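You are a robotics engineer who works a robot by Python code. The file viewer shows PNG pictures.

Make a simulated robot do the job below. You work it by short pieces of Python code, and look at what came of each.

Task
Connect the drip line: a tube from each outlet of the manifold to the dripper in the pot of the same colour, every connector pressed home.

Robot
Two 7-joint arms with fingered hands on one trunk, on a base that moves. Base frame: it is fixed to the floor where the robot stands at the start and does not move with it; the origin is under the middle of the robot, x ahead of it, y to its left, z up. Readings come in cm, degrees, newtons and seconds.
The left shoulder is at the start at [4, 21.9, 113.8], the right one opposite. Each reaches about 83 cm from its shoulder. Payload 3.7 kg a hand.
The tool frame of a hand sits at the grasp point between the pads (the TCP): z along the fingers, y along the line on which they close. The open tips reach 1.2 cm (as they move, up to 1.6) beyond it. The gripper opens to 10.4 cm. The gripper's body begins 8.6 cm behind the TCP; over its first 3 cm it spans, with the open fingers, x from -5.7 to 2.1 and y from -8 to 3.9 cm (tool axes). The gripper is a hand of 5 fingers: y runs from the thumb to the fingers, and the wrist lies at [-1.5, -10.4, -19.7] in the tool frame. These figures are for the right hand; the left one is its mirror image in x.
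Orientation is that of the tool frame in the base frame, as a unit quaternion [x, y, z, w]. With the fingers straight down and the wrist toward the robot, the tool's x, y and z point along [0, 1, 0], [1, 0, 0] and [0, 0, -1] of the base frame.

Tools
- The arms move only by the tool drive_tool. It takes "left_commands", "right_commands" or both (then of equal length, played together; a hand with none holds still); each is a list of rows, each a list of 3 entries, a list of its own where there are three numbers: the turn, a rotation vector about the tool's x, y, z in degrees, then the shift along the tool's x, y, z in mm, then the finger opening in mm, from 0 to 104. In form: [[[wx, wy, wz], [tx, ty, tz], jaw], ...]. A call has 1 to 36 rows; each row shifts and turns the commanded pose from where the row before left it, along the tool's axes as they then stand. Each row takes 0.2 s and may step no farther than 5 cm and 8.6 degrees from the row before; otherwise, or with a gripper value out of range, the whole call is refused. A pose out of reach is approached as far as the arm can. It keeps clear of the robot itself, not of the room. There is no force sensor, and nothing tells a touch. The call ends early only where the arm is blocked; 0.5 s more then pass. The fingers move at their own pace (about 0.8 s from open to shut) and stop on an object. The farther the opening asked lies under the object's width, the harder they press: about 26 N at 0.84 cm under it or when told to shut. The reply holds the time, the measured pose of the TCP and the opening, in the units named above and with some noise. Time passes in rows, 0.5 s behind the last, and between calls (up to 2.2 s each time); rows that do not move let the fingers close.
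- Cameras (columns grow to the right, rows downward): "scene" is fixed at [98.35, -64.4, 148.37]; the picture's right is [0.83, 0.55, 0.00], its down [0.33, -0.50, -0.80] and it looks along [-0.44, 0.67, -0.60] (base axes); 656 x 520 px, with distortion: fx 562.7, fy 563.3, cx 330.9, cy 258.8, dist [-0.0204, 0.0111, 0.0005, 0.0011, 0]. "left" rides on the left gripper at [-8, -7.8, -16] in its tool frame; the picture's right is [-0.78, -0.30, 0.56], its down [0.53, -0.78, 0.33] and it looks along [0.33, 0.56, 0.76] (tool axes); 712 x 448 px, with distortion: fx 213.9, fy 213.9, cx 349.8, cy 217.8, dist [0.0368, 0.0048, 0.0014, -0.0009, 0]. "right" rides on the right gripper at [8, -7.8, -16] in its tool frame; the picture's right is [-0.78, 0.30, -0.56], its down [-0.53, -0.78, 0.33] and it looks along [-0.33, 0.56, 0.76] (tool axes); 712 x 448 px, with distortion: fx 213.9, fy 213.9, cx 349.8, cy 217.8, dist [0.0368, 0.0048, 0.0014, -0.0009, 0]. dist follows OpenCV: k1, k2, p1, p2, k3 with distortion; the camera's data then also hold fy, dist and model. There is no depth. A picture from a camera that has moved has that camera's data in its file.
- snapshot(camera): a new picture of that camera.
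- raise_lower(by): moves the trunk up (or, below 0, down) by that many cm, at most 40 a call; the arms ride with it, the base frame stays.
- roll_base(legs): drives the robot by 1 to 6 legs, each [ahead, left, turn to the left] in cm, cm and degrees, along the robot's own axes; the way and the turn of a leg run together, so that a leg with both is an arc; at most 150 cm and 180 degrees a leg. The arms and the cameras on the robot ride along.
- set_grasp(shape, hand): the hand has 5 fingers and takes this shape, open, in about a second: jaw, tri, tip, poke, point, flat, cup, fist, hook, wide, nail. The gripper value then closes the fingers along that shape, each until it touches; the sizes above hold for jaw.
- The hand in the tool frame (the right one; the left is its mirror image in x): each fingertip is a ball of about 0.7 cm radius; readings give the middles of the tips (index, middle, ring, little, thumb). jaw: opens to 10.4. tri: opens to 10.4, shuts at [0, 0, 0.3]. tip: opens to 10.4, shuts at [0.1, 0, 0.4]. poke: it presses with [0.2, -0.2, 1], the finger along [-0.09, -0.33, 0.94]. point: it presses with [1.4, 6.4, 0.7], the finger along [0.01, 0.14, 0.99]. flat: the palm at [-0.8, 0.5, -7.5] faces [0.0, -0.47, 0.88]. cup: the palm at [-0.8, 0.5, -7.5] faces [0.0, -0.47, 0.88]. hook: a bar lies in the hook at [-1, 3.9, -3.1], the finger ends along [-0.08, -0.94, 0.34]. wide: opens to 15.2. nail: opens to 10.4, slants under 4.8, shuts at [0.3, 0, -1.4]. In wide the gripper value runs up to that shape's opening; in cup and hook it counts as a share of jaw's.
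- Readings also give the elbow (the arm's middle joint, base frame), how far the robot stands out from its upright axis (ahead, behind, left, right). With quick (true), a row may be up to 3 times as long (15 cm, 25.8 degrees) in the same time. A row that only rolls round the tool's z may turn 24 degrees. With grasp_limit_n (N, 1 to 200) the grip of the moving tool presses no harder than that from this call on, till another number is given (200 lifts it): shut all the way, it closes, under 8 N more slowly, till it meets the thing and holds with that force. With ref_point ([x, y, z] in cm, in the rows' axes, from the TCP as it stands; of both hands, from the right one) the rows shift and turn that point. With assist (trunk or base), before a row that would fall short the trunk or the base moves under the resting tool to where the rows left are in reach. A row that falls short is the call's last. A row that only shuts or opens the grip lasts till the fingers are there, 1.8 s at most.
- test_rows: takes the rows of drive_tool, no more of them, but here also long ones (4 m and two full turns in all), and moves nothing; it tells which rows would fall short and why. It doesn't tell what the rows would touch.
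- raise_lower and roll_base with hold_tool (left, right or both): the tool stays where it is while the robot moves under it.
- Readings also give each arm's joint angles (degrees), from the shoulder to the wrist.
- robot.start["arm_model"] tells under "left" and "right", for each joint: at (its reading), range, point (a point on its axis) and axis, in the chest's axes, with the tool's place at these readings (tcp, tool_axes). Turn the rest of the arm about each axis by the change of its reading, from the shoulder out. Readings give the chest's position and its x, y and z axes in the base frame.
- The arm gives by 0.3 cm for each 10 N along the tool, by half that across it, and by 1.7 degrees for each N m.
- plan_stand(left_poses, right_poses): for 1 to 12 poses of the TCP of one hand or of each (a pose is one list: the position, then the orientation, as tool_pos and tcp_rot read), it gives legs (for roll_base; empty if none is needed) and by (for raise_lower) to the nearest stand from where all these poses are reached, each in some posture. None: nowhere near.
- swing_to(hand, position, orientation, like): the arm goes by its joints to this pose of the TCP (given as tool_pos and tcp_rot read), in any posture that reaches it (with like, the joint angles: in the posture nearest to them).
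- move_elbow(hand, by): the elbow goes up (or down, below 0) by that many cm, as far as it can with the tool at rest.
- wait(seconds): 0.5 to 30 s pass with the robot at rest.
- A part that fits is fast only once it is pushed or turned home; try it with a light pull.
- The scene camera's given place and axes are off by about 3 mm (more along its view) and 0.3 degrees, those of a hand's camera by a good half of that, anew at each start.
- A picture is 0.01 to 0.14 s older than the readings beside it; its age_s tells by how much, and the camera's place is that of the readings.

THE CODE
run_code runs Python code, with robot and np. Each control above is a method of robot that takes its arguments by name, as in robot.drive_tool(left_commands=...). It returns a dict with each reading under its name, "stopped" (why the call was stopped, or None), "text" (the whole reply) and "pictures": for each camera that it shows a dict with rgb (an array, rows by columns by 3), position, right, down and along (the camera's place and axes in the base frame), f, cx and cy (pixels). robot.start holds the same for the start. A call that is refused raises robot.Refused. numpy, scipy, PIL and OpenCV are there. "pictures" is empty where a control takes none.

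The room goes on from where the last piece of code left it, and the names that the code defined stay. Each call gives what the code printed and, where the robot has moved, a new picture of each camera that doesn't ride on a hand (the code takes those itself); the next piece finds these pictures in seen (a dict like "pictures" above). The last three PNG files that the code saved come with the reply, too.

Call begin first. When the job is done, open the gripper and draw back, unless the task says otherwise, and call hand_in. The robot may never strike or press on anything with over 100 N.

Request:
begin()

```text
The code runs in /workdir/runs/start0.
clock: 0.0
left_tool_pos: [55.66, 19.19, 116.97]
left_tcp_rot: [0.707, 0.707, 0.0, -0.001]
left_width: 10.34
left_shape: jaw
left_fingertips: [[-0.63, 5.8, 0.35], [1.12, 5.97, 0.36], [2.83, 5.93, 0.0], [4.31, 5.72, -1.85], [-0.11, -5.9, 0.19]]
left_joint angles: [94.2, 32.2, -49.8, 86.6, 60.1, -107.1, 40.0]
left_elbow: [31.73, 37.5, 117.14]
right_tool_pos: [47.99, -29.26, 118.07]
right_tcp_rot: [0.707, 0.707, -0.002, -0.001]
right_width: 10.35
right_shape: jaw
right_fingertips: [[0.63, 5.85, 0.31], [-1.09, 5.92, 0.35], [-2.77, 5.89, 0.05], [-4.29, 5.72, -1.91], [-0.01, -5.88, 0.21]]
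right_joint angles: [89.7, 49.4, -38.6, 100.8, 69.2, -113.7, 36.2]
right_elbow: [25.4, -44.86, 115.09]
trunk travel left (down, up): [-37.5, 9.6]
robot x, y, heading: [-0.04, 0.04, -0.2]
stands out: [63.4, 35.9, 45.4, 53.2]
chest position: [0.34, -0.08, 113.73]
chest axes: [[1.0, 0.0, -0.0024], [0.0, 1.0, 0.0005], [0.0024, -0.0005, 1.0]]
at 0 s; pictures: scene
```

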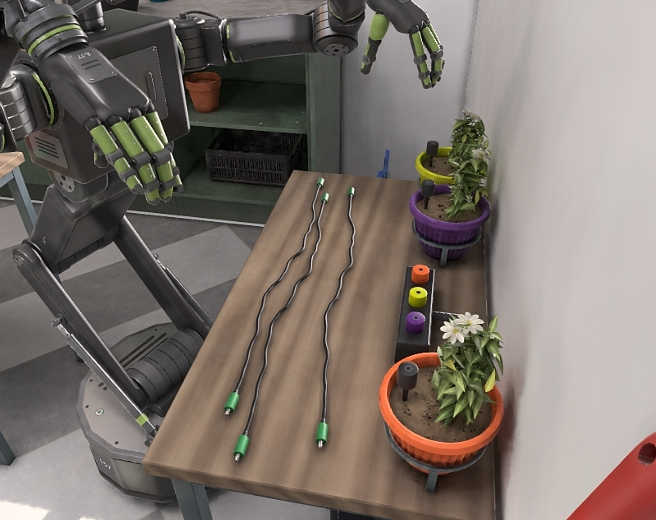

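```python
import numpy as np, cv2, os, json
from PIL import Image
print(robot.start.keys())
print({k:v for k,v in robot.start.items() if k not in ('pictures','text')})
sc=robot.start['pictures']['scene']
print({k:v for k,v in sc.items() if k!='rgb'})
def save(name,rgb,s=1):
    im=Image.fromarray(rgb)
    if s!=1: im=im.resize((int(im.width*s),int(im.height*s)),Image.LANCZOS)
    im.save(name)
save('scene.png',sc['rgb'],2)
L=robot.snapshot(camera='left'); R=robot.snapshot(camera='right')
print(L['text'])
save('l.png',L['pictures']['left']['rgb'],2); save('r.png',R['pictures']['right']['rgb'],2)
```

```text
dict_keys(['stopped', 'text', 'clock', 'left_tool_pos', 'left_tcp_rot', 'left_width', 'left_shape', 'left_fingertips', 'left_joint angles', 'left_elbow', 'right_tool_pos', 'right_tcp_rot', 'right_width', 'right_shape', 'right_fingertips', 'right_joint angles', 'right_elbow', 'trunk travel left (down, up)', 'robot x, y, heading', 'stands out', 'chest position', 'chest axes', 'pictures', 'arm_model'])
{'stopped': None, 'clock': 0.0, 'left_tool_pos': [55.66, 19.19, 116.97], 'left_tcp_rot': [0.707, 0.707, 0.0, -0.001], 'left_width': 10.34, 'left_shape': 'jaw', 'left_fingertips': [[-0.63, 5.8, 0.35], [1.12, 5.97, 0.36], [2.83, 5.93, 0.0], [4.31, 5.72, -1.85], [-0.11, -5.9, 0.19]], 'left_joint angles': [94.2, 32.2, -49.8, 86.6, 60.1, -107.1, 40.0], 'left_elbow': [31.73, 37.5, 117.14], 'right_tool_pos': [47.99, -29.26, 118.07], 'right_tcp_rot': [0.707, 0.707, -0.002, -0.001], 'right_width': 10.35, 'right_shape': 'jaw', 'right_fingertips': [[0.63, 5.85, 0.31], [-1.09, 5.92, 0.35], [-2.77, 5.89, 0.05], [-4.29, 5.72, -1.91], [-0.01, -5.88, 0.21]], 'right_joint angles': [89.7, 49.4, -38.6, 100.8, 69.2, -113.7, 36.2], 'right_elbow': [25.4, -44.86, 115.09], 'trunk travel left (down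, up)': [-37.5, 9.6], 'robot x, y, heading': [-0.04, 0.04, -0.2], 'stands out': [63.4, 35.9, 45.4, 53.2], 'chest position': [0.34, -0.08, 113.73], 'chest axes': [[1.0, 0.0, -0.0024], [0.0, 1.0, 0.0005], [0.0024, -0.0005, 1.0]], 'arm_model': {'left': {'at': [94.22, 32.21, -49.79, 86.63, 60.06, -107.09, 39.95], 'range': [[-66.0, 170.0], [-23.0, 147.0], [-147.0, 147.0], [2.0, 144.0], [-164.0, 164.0], [-115.0, 115.0], [-172.0, 172.0]], 'point': [[3.72, 15.12, 0.06], [3.72, 21.97, 0.06], [11.75, 27.04, 0.67], [31.2, 37.59, 3.44], [36.64, 32.98, 9.83], [44.72, 20.77, 23.32], [48.05, 20.77, 18.94]], 'axis': [[0.0, -1.0, 0.0005], [-0.076, 0.0005, 0.9971], [-0.8436, -0.5331, -0.064], [0.4012, -0.5466, -0.7351], [-0.4058, 0.6134, -0.6776], [-0.5114, -0.7668, -0.3879], [-0.6048, 0.0005, 0.7964]], 'slides': [False, False, False, False, False, False, False], 'tcp': [55.24, 19.26, 3.64], 'tool_axes': [[-0.0001, 1.0, -0.0006], [1.0, 0.0001, 0.0037], [0.0037, -0.0006, -1.0]]}, 'right': {'at': [89.73, 49.44, -38.56, 100.77, 69.21, -113.71, 36.16], 'range': [[-66.0, 170.0], [-23.0, 147.0], [-147.0, 147.0], [2.0, 144.0], [-164.0, 164.0], [-115.0, 115.0], [-172.0, 172.0]], 'point': [[3.72, -15.0, 0.08], [3.72, -21.86, 0.08], [9.91, -29.09, 0.07], [25.3, -45.14, 1.61], [29.99, -41.42, 9.08], [36.87, -30.65, 24.36], [40.2, -30.66, 19.98]], 'axis': [[0.0, -1.0, 0.0005], [-0.0023, -0.0005, -1.0], [0.6503, -0.7597, -0.0011], [-0.5926, -0.5082, 0.625], [0.3454, 0.5406, 0.7671], [0.47, -0.8072, 0.3572], [0.6048, -0.0003, -0.7964]], 'slides': [False, False, False, False, False, False, False], 'tcp': [47.39, -29.16, 4.67], 'tool_axes': [[-0.0001, 1.0, -0.0004], [1.0, 0.0001, 0.0037], [0.0037, -0.0004, -1.0]]}}}
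{'position': array([ 98.35, -64.4 , 148.37]), 'right': array([0.8322, 0.5545, 0.    ]), 'down': array([ 0.331 , -0.4968, -0.8022]), 'along': array([-0.4448,  0.6676, -0.597 ]), 'f': 562.7, 'cx': 330.9, 'cy': 258.8, 'fy': 563.3, 'dist': array([-0.0204,  0.0111,  0.0005,  0.0011,  0.    ]), 'model': 'radial', 'age_s': 0.083}
taken
at 0 s; pictures: scene.png, l.png, r.png
```

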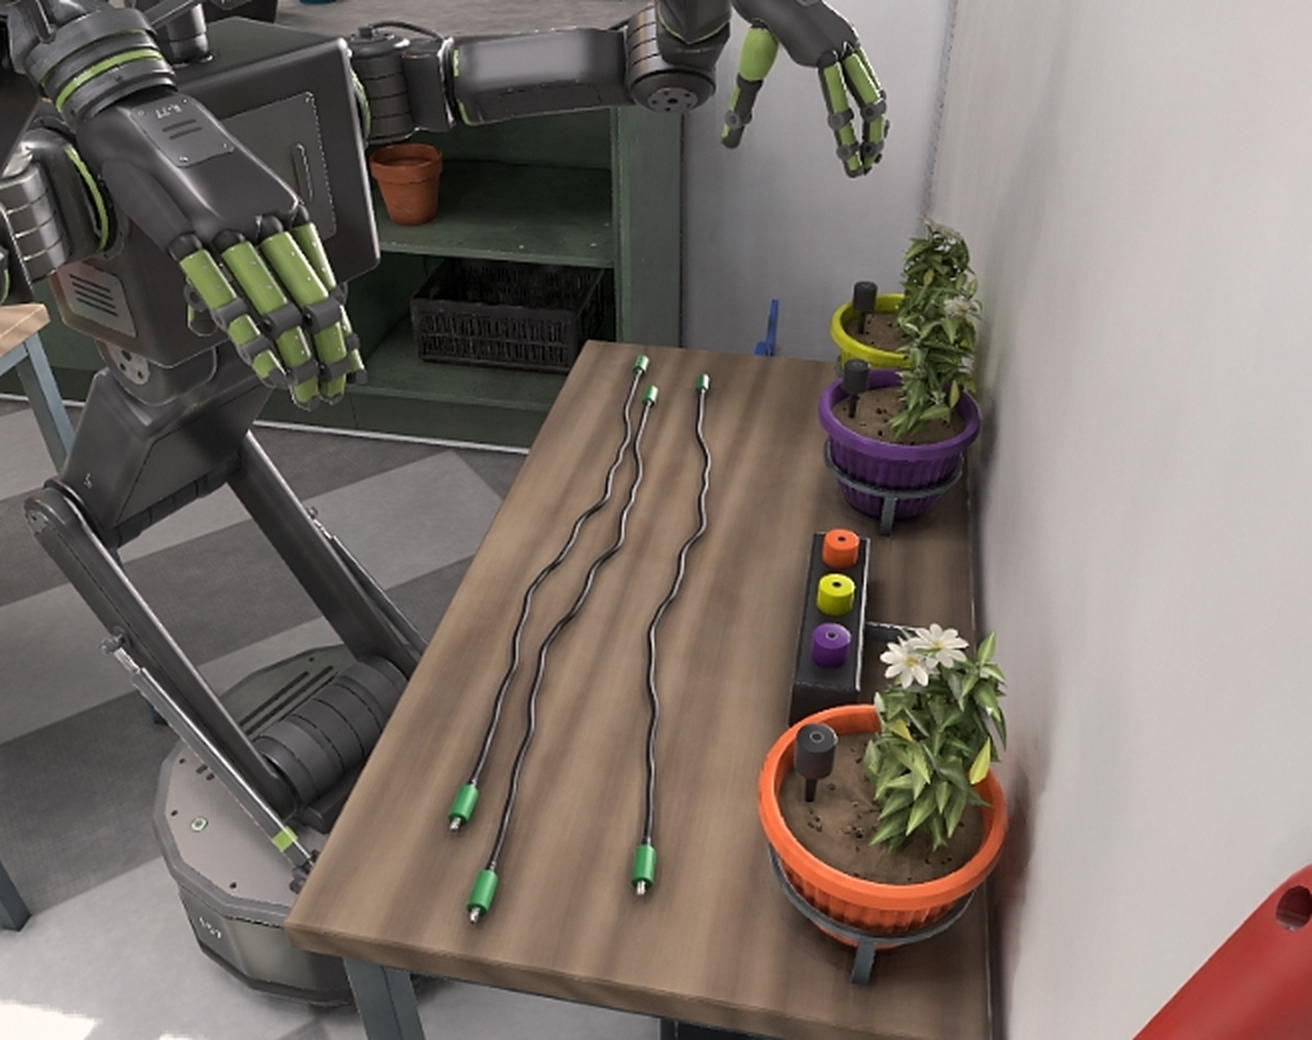

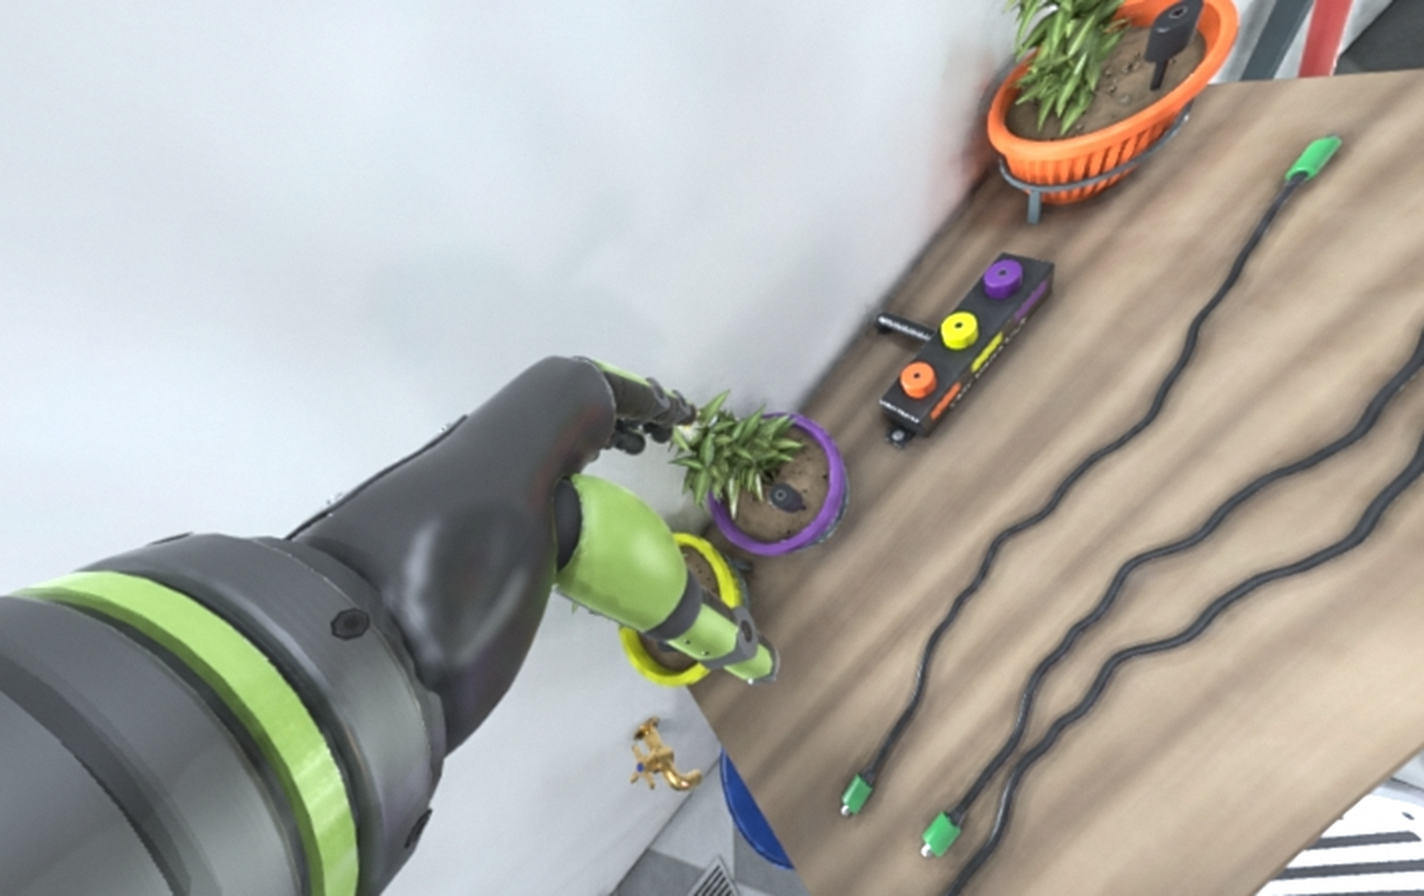

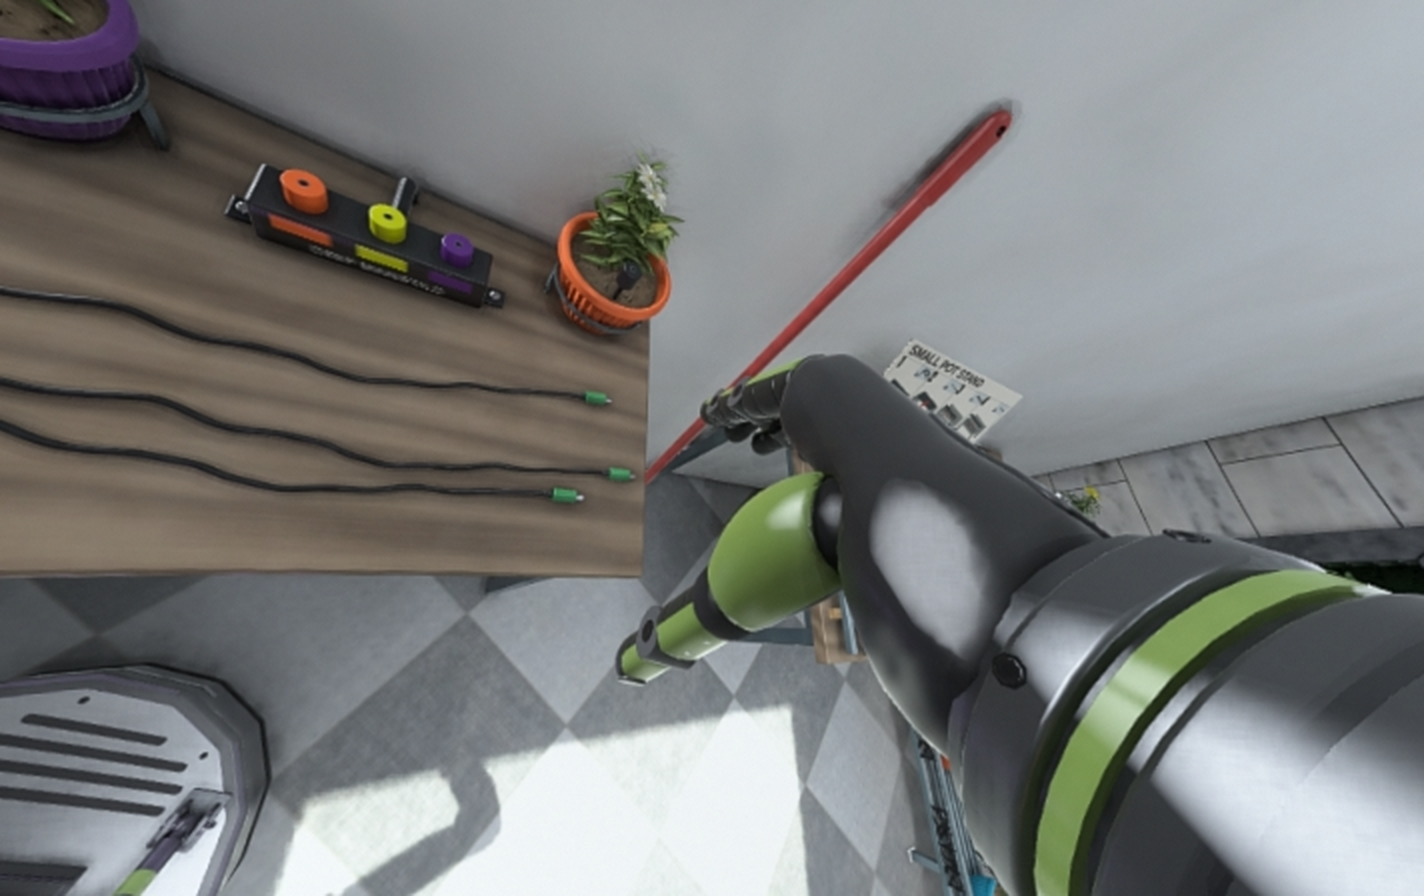

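```python
from scipy.spatial.transform import Rotation as Rot
def K(p): return np.array([[p['f'],0,p['cx']],[0,p.get('fy',p['f']),p['cy']],[0,0,1.]])
def ray(p,u,v):
    x=cv2.undistortPointsIter(np.array([[[u,v]]],float),K(p),np.array(p['dist'],float),None,None,(cv2.TERM_CRITERIA_COUNT|cv2.TERM_CRITERIA_EPS,50,1e-9))[0,0]
    d=x[0]*np.array(p['right'])+x[1]*np.array(p['down'])+np.array(p['along'])
    return np.array(p['position'],float),d/np.linalg.norm(d)
def proj(p,P):
    P=np.atleast_2d(np.array(P,float))
    M=np.array([p['right'],p['down'],p['along']])
    c=(P-np.array(p['position']))@M.T
    uv,_=cv2.projectPoints(c,np.zeros(3),np.zeros(3),K(p),np.array(p['dist'],float))
    return uv[:,0,:].squeeze()
def tri(obs):
    A=np.zeros((3,3));b=np.zeros(3);rs=[]
    for p,u,v in obs:
        o,d=ray(p,u,v);M=np.eye(3)-np.outer(d,d);A+=M;b+=M@o;rs.append((o,d))
    X=np.linalg.solve(A,b)
    return X,[round(float(np.linalg.norm(np.cross(X-o,d))),2) for o,d in rs]
def onz(p,u,v,z):
    o,d=ray(p,u,v);return o+d*(z-o[2])/d[2]
np.set_printoptions(precision=2,suppress=True,linewidth=160)
l0=L['pictures']['left'];r0=R['pictures']['right'];s0=sc
def h(x,y): return ((x+.5)/2-.5,(y+.5)/2-.5)
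pts={'m_or':[(s0,841,539),(l0,917,375),(r0,302,185)],
'm_ye':[(s0,836,584),(l0,958,325),(r0,387,216)],
'm_pu':[(s0,831,635),(l0,1002,273),(r0,457,244)],
'd_or':[(s0,817,736),(l0,1181,11),(r0,631,270)],
'd_pu':[(s0,856,364),(l0,781,494)],
'c3R':[(s0,644,863),(l0,1314,158),(r0,596,399)],
'c2R':[(s0,484,890),(r0,620,474)],
'c1R':[(s0,463,803),(r0,565,495)],
'c3L':[(s0,702,383),(l0,857,793)],
'c2L':[(s0,650,396),(l0,941,833)],
'corner':[(s0,286,925),(r0,640,575)],
}
for k,o in pts.items():
    print(k,*tri([(p,*h(u,v)) for p,u,v in o]))
```

```text
m_or [69.72  5.45 91.01] [0.11, 0.22, 0.23]
m_ye [72.05 -0.02 91.09] [0.11, 0.18, 0.14]
m_pu [74.34 -5.5  91.  ] [0.08, 0.14, 0.14]
d_or [ 80.48 -21.27  98.11] [0.15, 0.06, 0.12]
d_pu [62.94 20.83 98.54] [0.17, 0.17]
c3R [ 71.47 -26.48  84.82] [0.21, 0.19, 0.35]
c2R [ 63.89 -34.01  84.97] [0.15, 0.15]
c1R [ 57.99 -29.3   84.93] [0.05, 0.05]
c3L [41.04 30.12 85.12] [0.26, 0.26]
c2L [37.54 24.88 84.82] [0.26, 0.26]
corner [ 54.2  -42.43  83.53] [0.01, 0.01]
at 0 s; pictures: none, as the robot has not moved
```

```python
def crop(rgb,cx,cy,w,hh,s):
    x0=int(round(cx-w/2));y0=int(round(cy-hh/2))
    im=Image.fromarray(rgb).crop((x0,y0,x0+w,y0+hh)).resize((w*s,hh*s),Image.BICUBIC)
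    return np.array(im)
ims=[];ims2=[]
for sh in ['tri','tip','nail']:
    r=robot.set_grasp(shape=sh,hand='left')
    print(sh,r['left_width'],r['left_fingertips'])
    for w in [40,17,0]:
        r=robot.drive_tool(left_commands=[[[0,0,0],[0,0,0],w]]*3)
        print(sh,w,r['left_width'],r['left_fingertips'], list(r['pictures'].keys()))
        if w==17:
            ims.append(crop(robot.snapshot(camera='scene')['pictures']['scene']['rgb'],400,55,130,110,4))
            ims2.append(crop(robot.snapshot(camera='left')['pictures']['left']['rgb'],330,250,173,173,3))
save('a.png',np.hstack(ims));save('b.png',np.hstack(ims2))
print(r['text'])
```

```text
tri 10.21 [[-0.79, 5.77, 0.29], [0.98, 5.91, 0.41], [2.46, -0.79, -5.03], [3.63, -0.89, -5.65], [-0.11, -5.9, 0.19]]
tri 40 4.0 [[-0.92, 2.69, 0.38], [0.91, 2.65, 0.41], [2.48, -0.73, -5.49], [3.6, -0.81, -6.17], [0.07, -2.87, 0.37]] []
tri 17 1.53 [[-0.84, 1.48, 0.42], [0.91, 1.55, 0.43], [2.51, -0.63, -5.62], [3.68, -0.8, -6.22], [-0.01, -1.62, 0.29]] []
tri 0 0.02 [[-0.63, 0.78, 0.56], [1.0, -0.14, 0.12], [2.53, -0.7, -6.0], [3.66, -0.79, -6.61], [0.0, 0.42, 0.09]] []
tip 9.33 [[-0.13, 5.58, 0.28], [0.94, -0.45, -4.53], [2.45, -0.69, -5.63], [3.56, -0.84, -6.26], [-0.09, -5.69, 0.2]]
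tip 40 3.77 [[-0.03, 2.63, 0.46], [0.95, -0.43, -4.66], [2.55, -0.68, -5.47], [3.64, -0.81, -6.07], [-0.1, -2.81, 0.25]] []
tip 17 1.85 [[-0.03, 1.46, 0.4], [0.95, -0.43, -4.66], [2.52, -0.71, -5.67], [3.62, -0.83, -6.19], [0.05, -1.75, 0.27]] []
tip 0 0.0 [[-0.24, 0.25, 0.41], [0.82, -0.25, -5.44], [2.57, -0.72, -6.21], [3.63, -0.69, -6.74], [0.24, -0.2, 0.17]] []
nail 9.65 [[0.02, 5.6, 0.37], [0.87, -0.43, -4.74], [2.52, -0.78, -5.79], [3.61, -0.75, -6.5], [-0.06, -5.46, 0.35]]
nail 40 4.06 [[-0.09, 2.71, -1.37], [0.8, -0.33, -4.67], [2.58, -0.65, -5.51], [3.62, -0.77, -6.2], [-0.06, -2.78, -1.49]] []
nail 17 1.72 [[-0.25, 1.61, -1.4], [0.89, -0.44, -4.62], [2.58, -0.65, -5.51], [3.62, -0.77, -6.2], [-0.31, -1.59, -1.52]] []
nail 0 0.0 [[-0.47, 0.32, -1.42], [0.94, -0.44, -5.06], [2.51, -0.71, -5.95], [3.55, -0.68, -6.64], [-0.23, -0.76, -1.49]] []
clock: 18.5
left_tool_pos: [55.7, 19.17, 117.11]
left_tcp_rot: [0.707, 0.707, 0.0, -0.001]
left_width: 0.0
left_shape: nail
left_fingertips: [[-0.47, 0.32, -1.42], [0.94, -0.44, -5.06], [2.51, -0.71, -5.95], [3.55, -0.68, -6.64], [-0.23, -0.76, -1.49]]
left_joint angles: [94.3, 32.3, -49.7, 86.8, 60.2, -107.3, 40.0]
left_elbow: [31.51, 37.49, 116.97]
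right_tool_pos: [47.98, -29.3, 118.05]
right_tcp_rot: [0.707, 0.707, -0.001, -0.002]
right_width: 10.35
right_shape: jaw
right_fingertips: [[0.63, 5.85, 0.31], [-1.09, 5.92, 0.35], [-2.77, 5.89, 0.05], [-4.29, 5.72, -1.91], [-0.01, -5.88, 0.21]]
right_joint angles: [89.7, 49.5, -38.5, 100.7, 69.3, -113.7, 36.1]
right_elbow: [25.56, -45.43, 115.37]
left joints allow a turn about the tool's z of: [100.0, -100.0]
trunk travel left (down, up): [-37.5, 9.6]
robot x, y, heading: [-0.04, 0.04, -0.2]
stands out: [60.5, 35.9, 45.5, 53.2]
chest position: [0.33, -0.08, 113.73]
chest axes: [[1.0, 0.0, -0.0024], [0.0, 1.0, 0.0005], [0.0024, -0.0005, 1.0]]
at 19 s; pictures: scene, a.png, b.png
```

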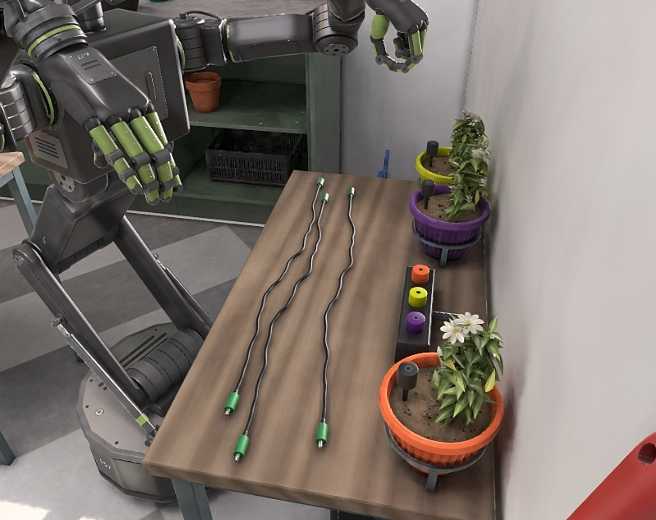

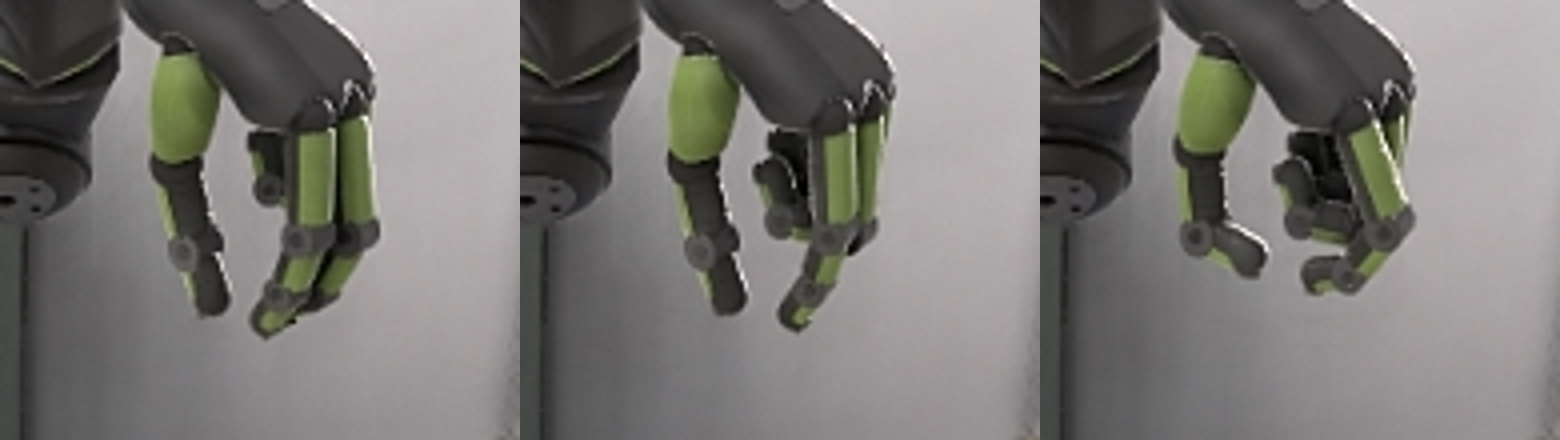

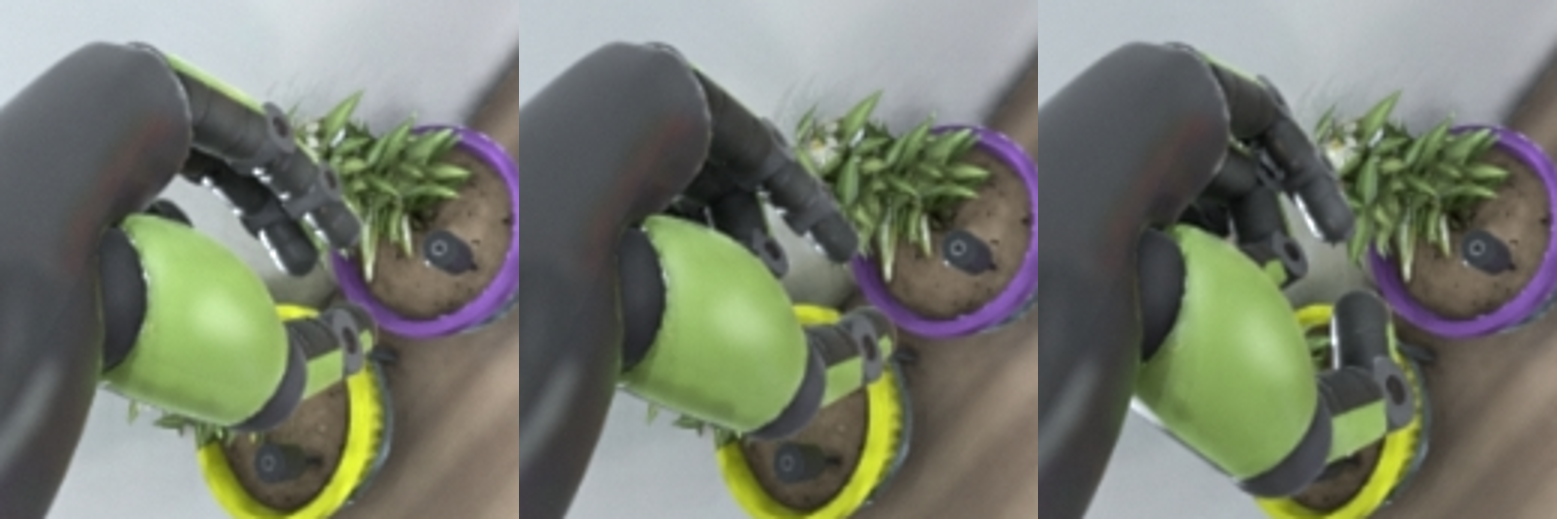

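```python
TH=np.radians(23.0)
T=np.array([[np.cos(TH),-np.sin(TH),0],[np.sin(TH),np.cos(TH),0],[0,0,1]])  # table(u,s,z)->base
def B(p): return T@np.array(p,float)
def U(p): return np.array(p,float)@T
state={}
def upd(r):
    for k,v in r.items():
        if k not in('pictures',): state[k]=v
    if r.get('stopped'): print('STOPPED:',r['stopped'])
    return r
def pose(hand):
    return np.array(state[hand+'_tool_pos'],float),Rot.from_quat(state[hand+'_tcp_rot']).as_matrix()
JAW={'left':40,'right':40}
def mkrows(p0,R0,p1,R1,jaw,sc=3.0,sd=7.0,n=None):
    rv=Rot.from_matrix(R0.T@R1).as_rotvec()
    if n is None: n=max(1,int(np.ceil(max(np.linalg.norm(p1-p0)/sc,np.degrees(np.linalg.norm(rv))/sd))))
    rows=[];Rc=R0
    for i in range(n):
        rows.append([list(map(float,np.degrees(rv/n))),list(map(float,Rc.T@(p1-p0)/n*10)),float(jaw)])
        Rc=Rc@Rot.from_rotvec(rv/n).as_matrix()
    return rows
def drive(hand,rows,**kw):
    for i in range(0,len(rows),36):
        r=upd(robot.drive_tool(**{hand+'_commands':rows[i:i+36]},**kw))
        if r['stopped']: break
    return r
def rep(hand,pt=None,Rt=None):
    p,Rm=pose(hand)
    s=f"{hand} U={U(p)} w={state[hand+'_width']} q={state[hand+'_joint angles']} elb={U(state[hand+'_elbow'])}"
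    if pt is not None: s+=f" err={U(p-pt)} {np.degrees(Rot.from_matrix(Rm@Rt.T).as_rotvec())@T}"
    print(s)
def move(hand,pu=None,Ru=None,jaw=None,sc=3.0,sd=7.0,test=False,quiet=False,**kw):
    p0,R0=pose(hand)
    p1=p0 if pu is None else B(pu); R1=R0 if Ru is None else T@Ru
    if jaw is not None and not test: JAW[hand]=jaw
    rows=mkrows(p0,R0,p1,R1,JAW[hand],sc,sd)
    if test:
        r=robot.test_rows(**{hand+'_commands':rows[:36]});print(r['text']);return r
    r=drive(hand,rows,**kw)
    if not quiet: rep(hand,p1,R1)
    return r
def snap(c):
    r=robot.snapshot(camera=c);p=r['pictures'][c]
    return p
upd(robot.set_grasp(shape='tri',hand='left'));upd(robot.set_grasp(shape='tri',hand='right'))
r=upd(robot.drive_tool(left_commands=[[[0,0,0],[0,0,0],40]],right_commands=[[[0,0,0],[0,0,0],40]]))
tgt=B([2,-20,0]);print(tgt)
r=upd(robot.roll_base(legs=[[0,0,23.2],[2,-20,0]]))
print(r['text'])
rep('left');rep('right')
l1=snap('left');r1=snap('right')
save('l.png',l1['rgb'],2); save('r.png',r1['rgb'],2)
```

```text
[  9.66 -17.63   0.  ]
clock: 26.2
left_tool_pos: [53.28, 22.13, 117.16]
left_tcp_rot: [0.55, 0.835, 0.0, -0.001]
left_width: 3.97
left_shape: tri
left_fingertips: [[-0.77, 2.68, 0.3], [0.87, 2.71, 0.4], [2.52, -0.65, -5.47], [3.63, -0.89, -6.24], [0.0, -2.77, 0.36]]
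left_joint angles: [94.3, 32.3, -49.7, 86.8, 60.2, -107.3, 40.0]
left_elbow: [23.54, 29.34, 117.17]
right_tool_pos: [65.35, -25.44, 118.2]
right_tcp_rot: [0.55, 0.835, -0.001, -0.002]
right_width: 3.89
right_shape: tri
right_fingertips: [[0.85, 2.63, 0.42], [-0.9, 2.7, 0.4], [-2.5, -0.68, -5.49], [-3.74, -0.84, -6.17], [0.07, -2.81, 0.32]]
right_joint angles: [89.9, 49.4, -38.5, 100.8, 69.4, -114.0, 36.3]
right_elbow: [50.87, -48.83, 115.34]
trunk travel left (down, up): [-37.5, 9.6]
robot x, y, heading: [9.63, -17.77, 23.3]
stands out: [62.0, 35.9, 45.4, 53.3]
chest position: [10.11, -17.59, 113.66]
chest axes: [[0.9182, 0.3961, -0.0026], [-0.3961, 0.9182, 0.0014], [0.003, -0.0003, 1.0]]
left U=[ 57.69  -0.45 117.16] w=3.97 q=[94.3, 32.3, -49.7, 86.8, 60.2, -107.3, 40.0] elb=[ 33.13  17.81 117.17]
right U=[ 50.21 -48.95 118.2 ] w=3.89 q=[89.9, 49.4, -38.5, 100.8, 69.4, -114.0, 36.3] elb=[ 27.75 -64.82 115.34]
at 26 s; pictures: scene, l.png, r.png
```

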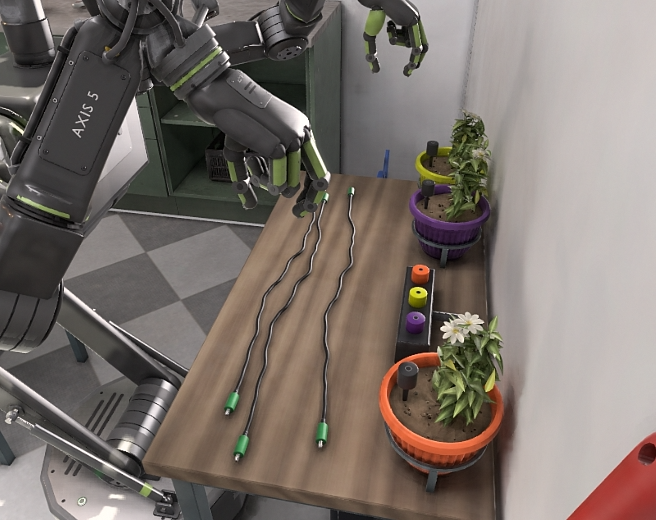

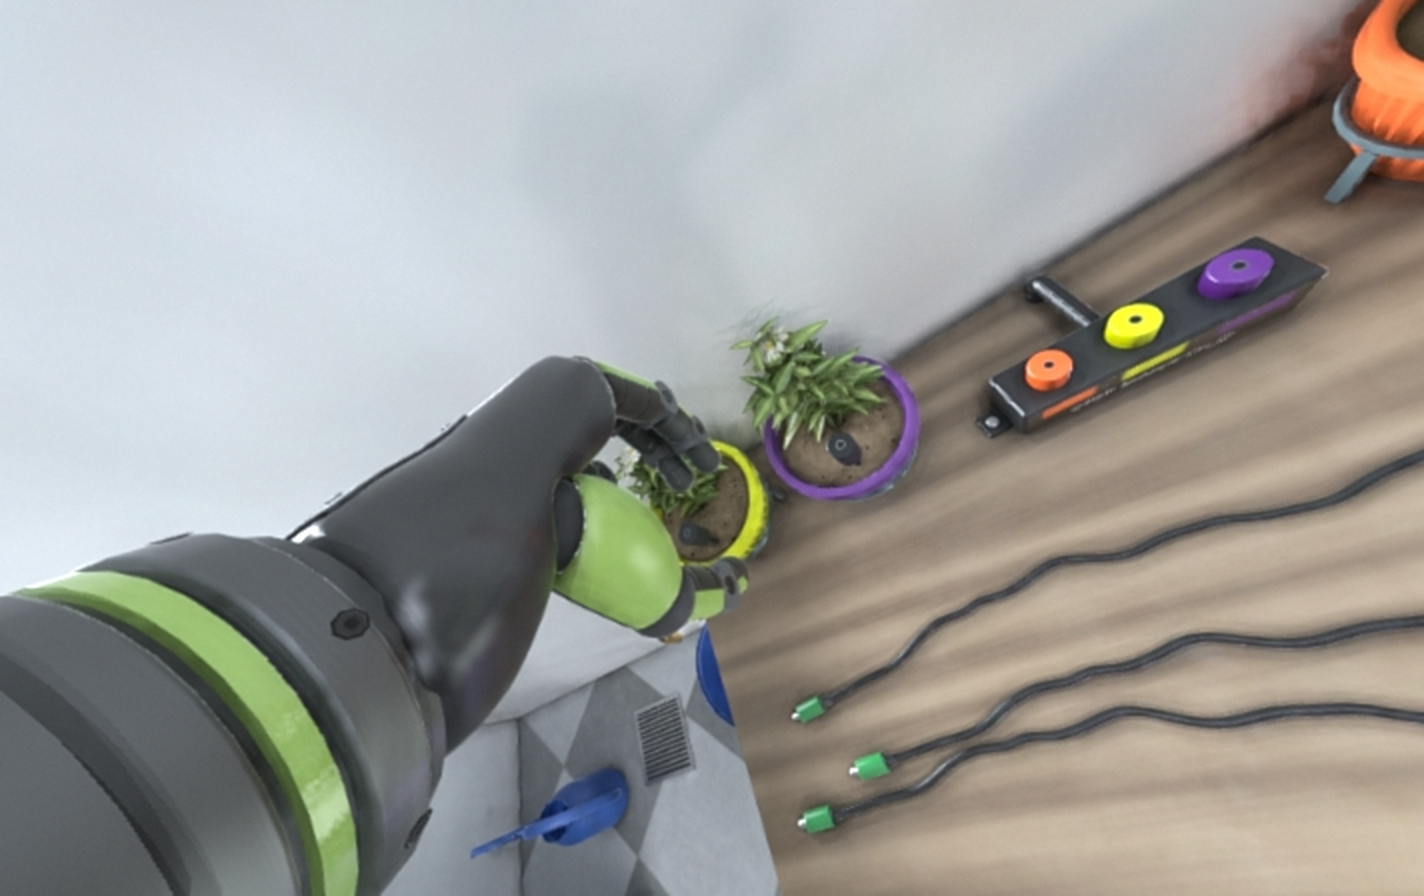

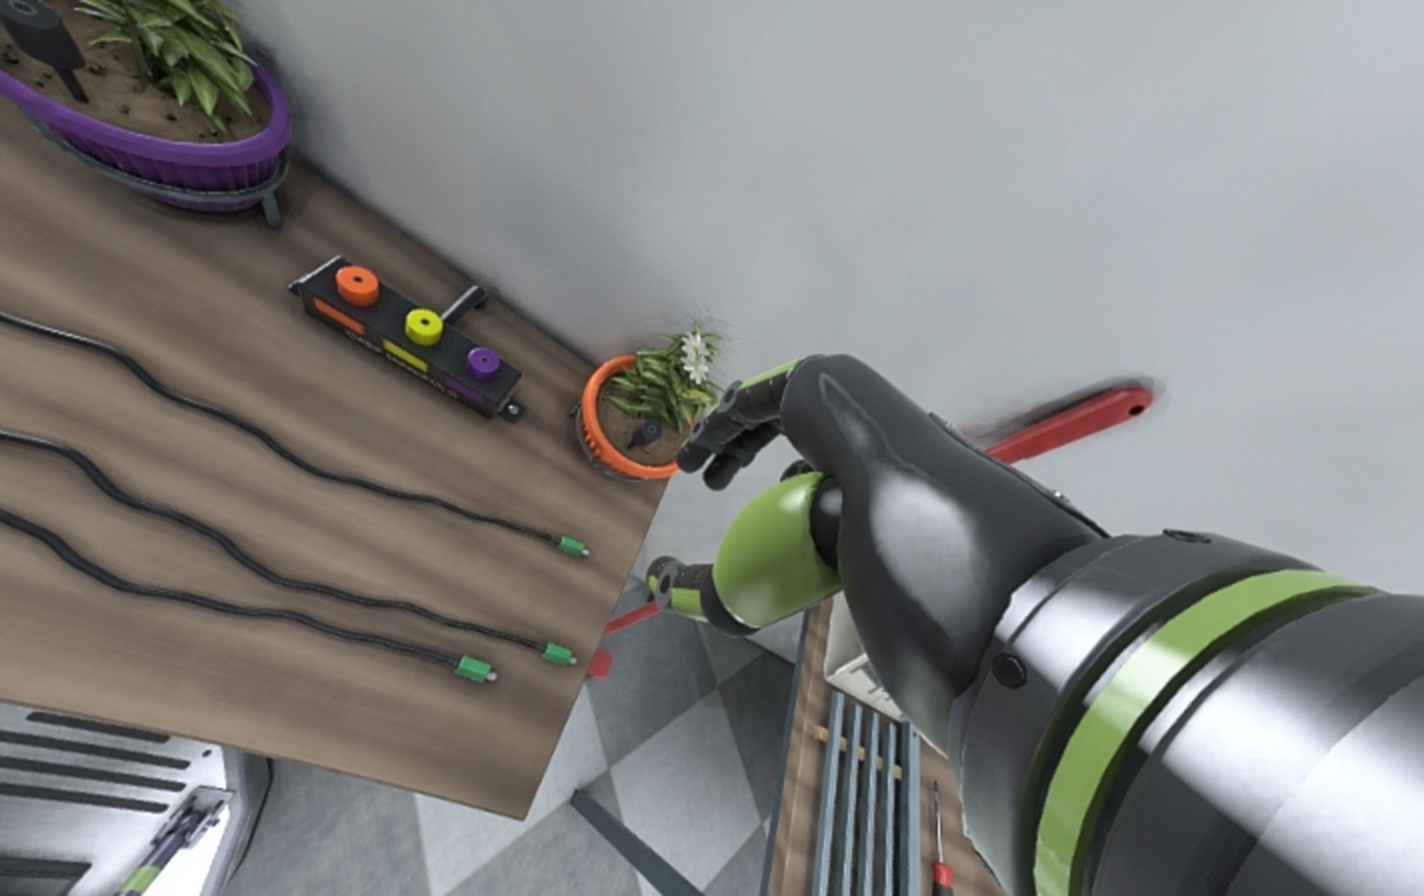

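```python
def sg(hand): return 1 if hand=='right' else -1
def Ry(d): return Rot.from_euler('y',d,degrees=True).as_matrix()
def Rz(d): return Rot.from_euler('z',d,degrees=True).as_matrix()
def Rx(d): return Rot.from_euler('x',d,degrees=True).as_matrix()
def Rpick(hand,ang,t):
    # ang: direction of pin in table frame (deg), pin toward little finger side
    a=np.array([np.cos(np.radians(ang)),np.sin(np.radians(ang)),0]);z=np.array([0,0,-1.])
    x=-sg(hand)*a;y=np.cross(z,x)
    return np.column_stack([x,y,z])@Ry(-sg(hand)*t)
def Rins(hand,psi,t):
    z=np.array([np.cos(np.radians(psi)),np.sin(np.radians(psi)),0]);x=np.array([0,0,1.])*sg(hand);y=np.cross(z,x)
    return np.column_stack([x,y,z])@Ry(-sg(hand)*t)
for hd in('right','left'):
    a=np.array([-sg(hd)*np.cos(.3),0,np.sin(.3)])
    print(Rpick(hd,-90*sg(hd),np.degrees(.3))@a,Rins(hd,0,np.degrees(.3))@a)
r=upd(robot.raise_lower(by=-8))
move('right',[50,-56,93],Rpick('right',-90,0))
move('left',[46,14,93],Rpick('left',90,0))
l2=snap('left');r2=snap('right')
save('l.png',l2['rgb'],2); save('r.png',r2['rgb'],2)
```

```text
[ 0. -1.  0.] [-0.  0. -1.]
[0. 1. 0.] [-0.  0. -1.]
right U=[ 50.01 -55.85  92.82] w=3.89 q=[65.2, 74.3, -46.7, 112.5, 70.0, -79.9, 34.4] elb=[ 15.92 -71.7  102.63] err=[ 0.01  0.15 -0.18] [ 0.13  0.22 -0.16]
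left U=[46.14 14.   93.02] w=3.97 q=[68.8, 78.5, -51.7, 121.8, 71.4, -79.0, 40.9] elb=[ 13.86  32.93 103.96] err=[0.14 0.   0.02] [ 0.16 -0.03 -0.16]
at 32 s; pictures: scene, l.png, r.png
```

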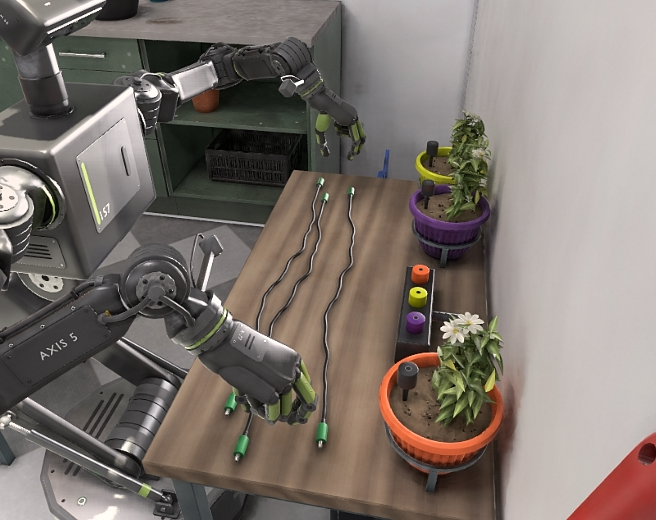

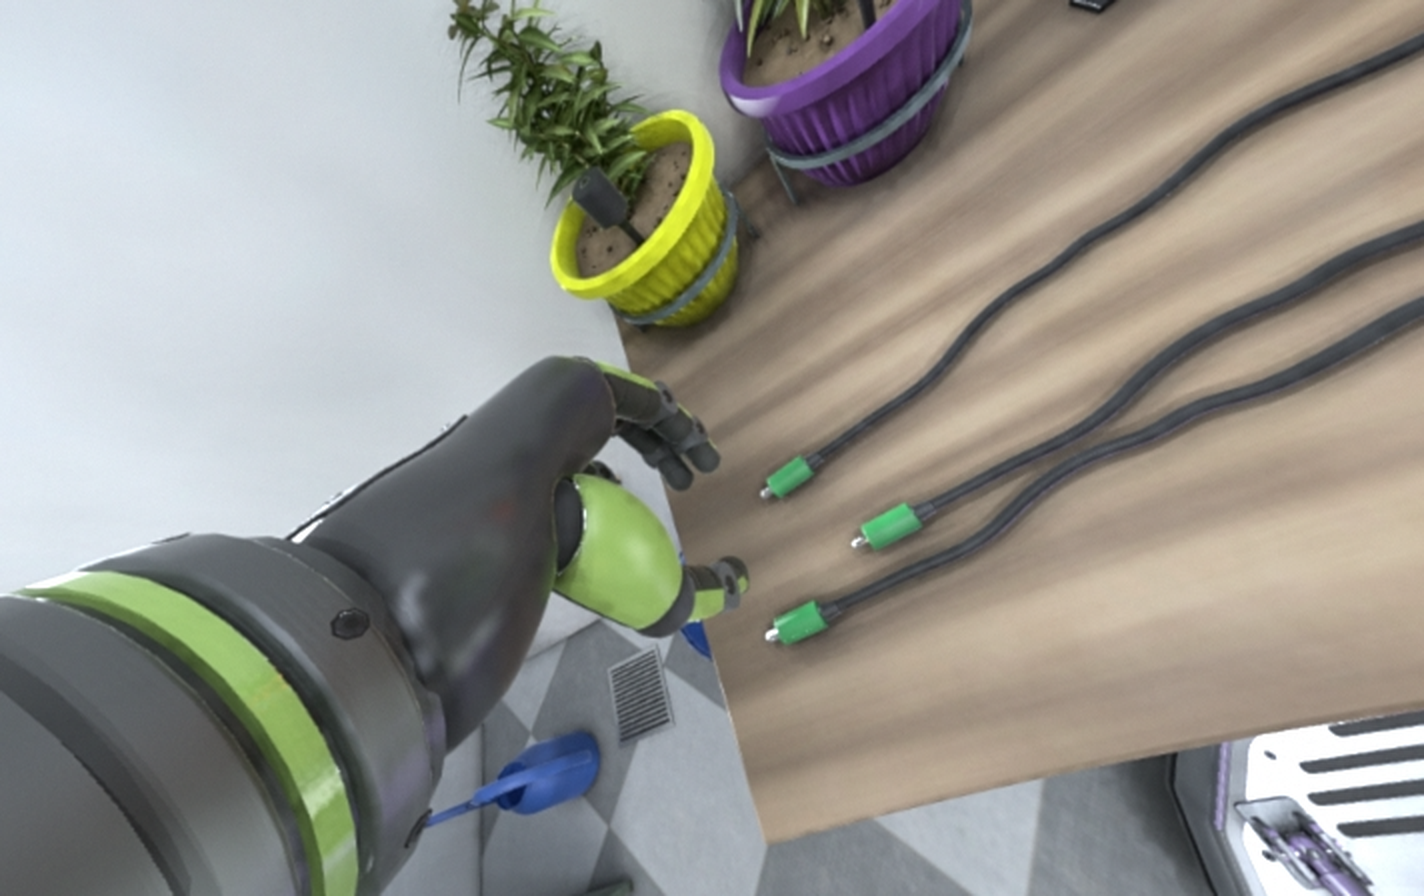

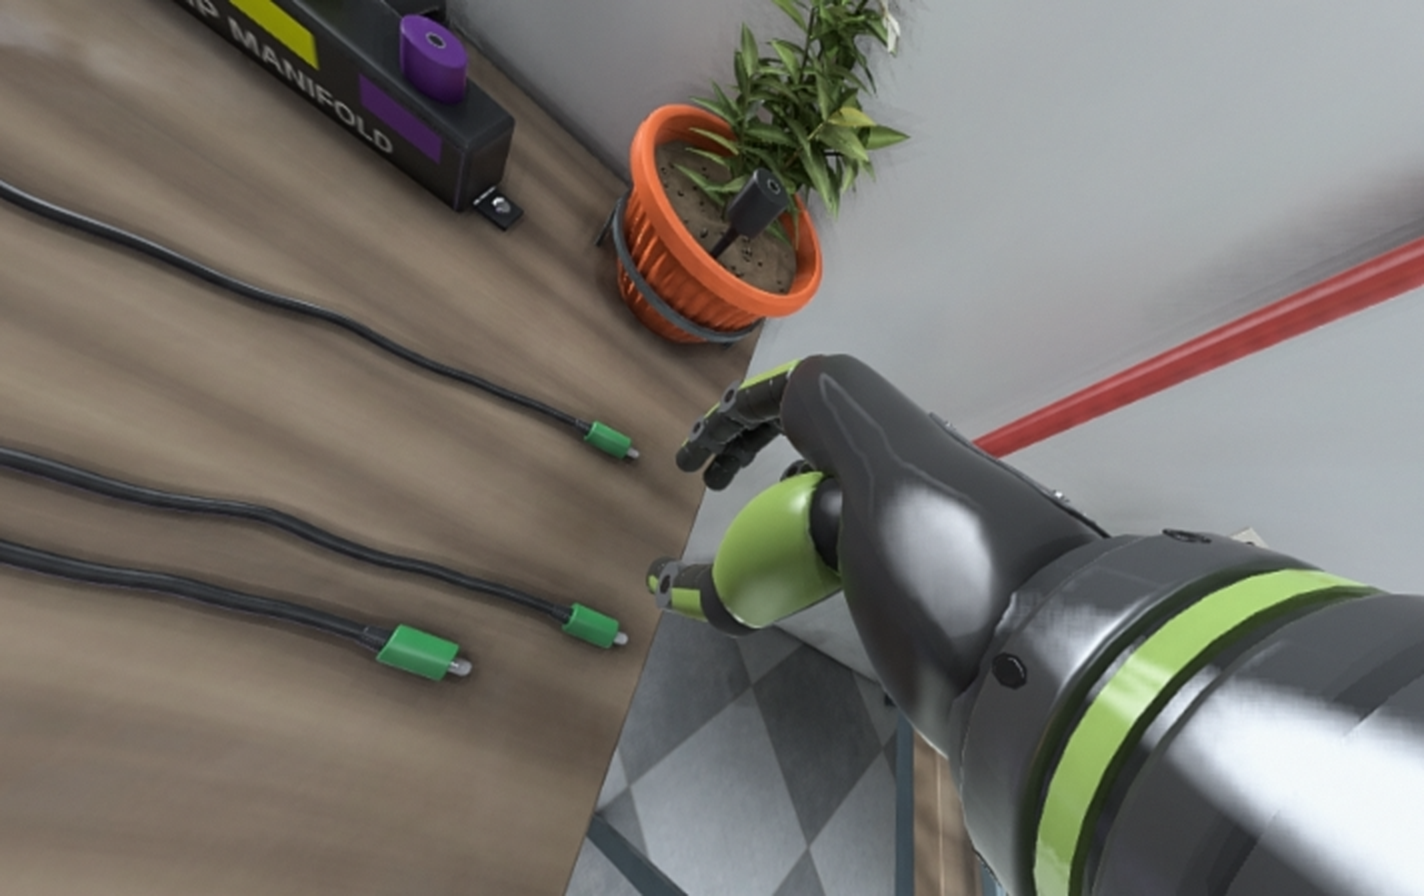

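```python
def ortho(p,cu,e1=(0,-1,0),e2=(1,0,0),w=8,hh=8,s=60,grid=1,gain=1,gam=1,label=None):
    # picture right = e1, picture up = e2 (table frame)
    W=int(w*s);H=int(hh*s)
    X,Y=np.meshgrid((np.arange(W)-W/2+.5)/s,-(np.arange(H)-H/2+.5)/s)
    e1=np.array(e1,float);e2=np.array(e2,float);cu=np.array(cu,float)
    P=(cu+X[...,None]*e1+Y[...,None]*e2)@T.T
    c=(P-np.array(p['position']))@np.array([p['right'],p['down'],p['along']]).T
    x=c[...,0]/c[...,2];y=c[...,1]/c[...,2];r2=x*x+y*y;k1,k2,p1,p2,k3=p['dist']
    rad=1+k1*r2+k2*r2*r2
    mx=(x*rad+2*p1*x*y+p2*(r2+2*x*x))*p['f']+p['cx'];my=(y*rad+p1*(r2+2*y*y)+2*p2*x*y)*p.get('fy',p['f'])+p['cy']
    im=cv2.remap(p['rgb'],mx.astype(np.float32),my.astype(np.float32),cv2.INTER_CUBIC)
    if gain!=1 or gam!=1: im=(np.clip((im/255.*gain),0,1)**gam*255).astype(np.uint8)
    if grid:
        ov=im.copy()
        for g in np.arange(-int(w/2/grid),int(w/2/grid)+1)*grid:
            xx=int(round(W/2+g*s));cv2.line(ov,(xx,0),(xx,H),(255,0,0) if abs(g)<1e-6 else (0,255,255),1)
        for g in np.arange(-int(hh/2/grid),int(hh/2/grid)+1)*grid:
            yy=int(round(H/2+g*s));cv2.line(ov,(0,yy),(W,yy),(255,0,0) if abs(g)<1e-6 else (0,255,255),1)
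        im=cv2.addWeighted(im,.6,ov,.4,0)
    if label: cv2.putText(im,label,(4,16),cv2.FONT_HERSHEY_SIMPLEX,.5,(255,255,0),1)
    im[:,-1]=255;im[-1]=255
    return im
for i in range(4):
    p=snap('right');print(p['position'],np.round(p['along'],4).tolist())
r=robot.snapshot(camera='right');print(r.keys())
a=[ortho(p,[42,-49.5,84.9],w=8,hh=5) for p in (s0,r1,r2)]
b=[ortho(p,[55.5,-52.2,84.9],w=8,hh=5) for p in (s0,r1,r2)]
c=[ortho(p,[44.3,8.3,84.9],w=8,hh=5) for p in (s0,l1,l2)]
save('a.png',np.vstack([np.hstack(a),np.hstack(b),np.hstack(c)]))
a=[ortho(p,[68,-51,94],w=20,hh=20,s=25,grid=2) for p in (s0,r1,r2)]
b=[ortho(p,[68,-5,94],w=20,hh=20,s=25,grid=2) for p in (s0,l0,l1)]
save('b.png',np.vstack([np.hstack(a),np.hstack(b)]))
```

```text
[ 57.58 -27.38 108.88] [0.6411, -0.0921, -0.7619]
[ 57.58 -27.38 108.88] [0.6411, -0.0921, -0.7619]
[ 57.58 -27.38 108.88] [0.6411, -0.0921, -0.7619]
[ 57.58 -27.38 108.88] [0.6411, -0.0921, -0.7619]
dict_keys(['stopped', 'text', 'taken', 'pictures'])
at 32 s; pictures: a.png, b.png
```

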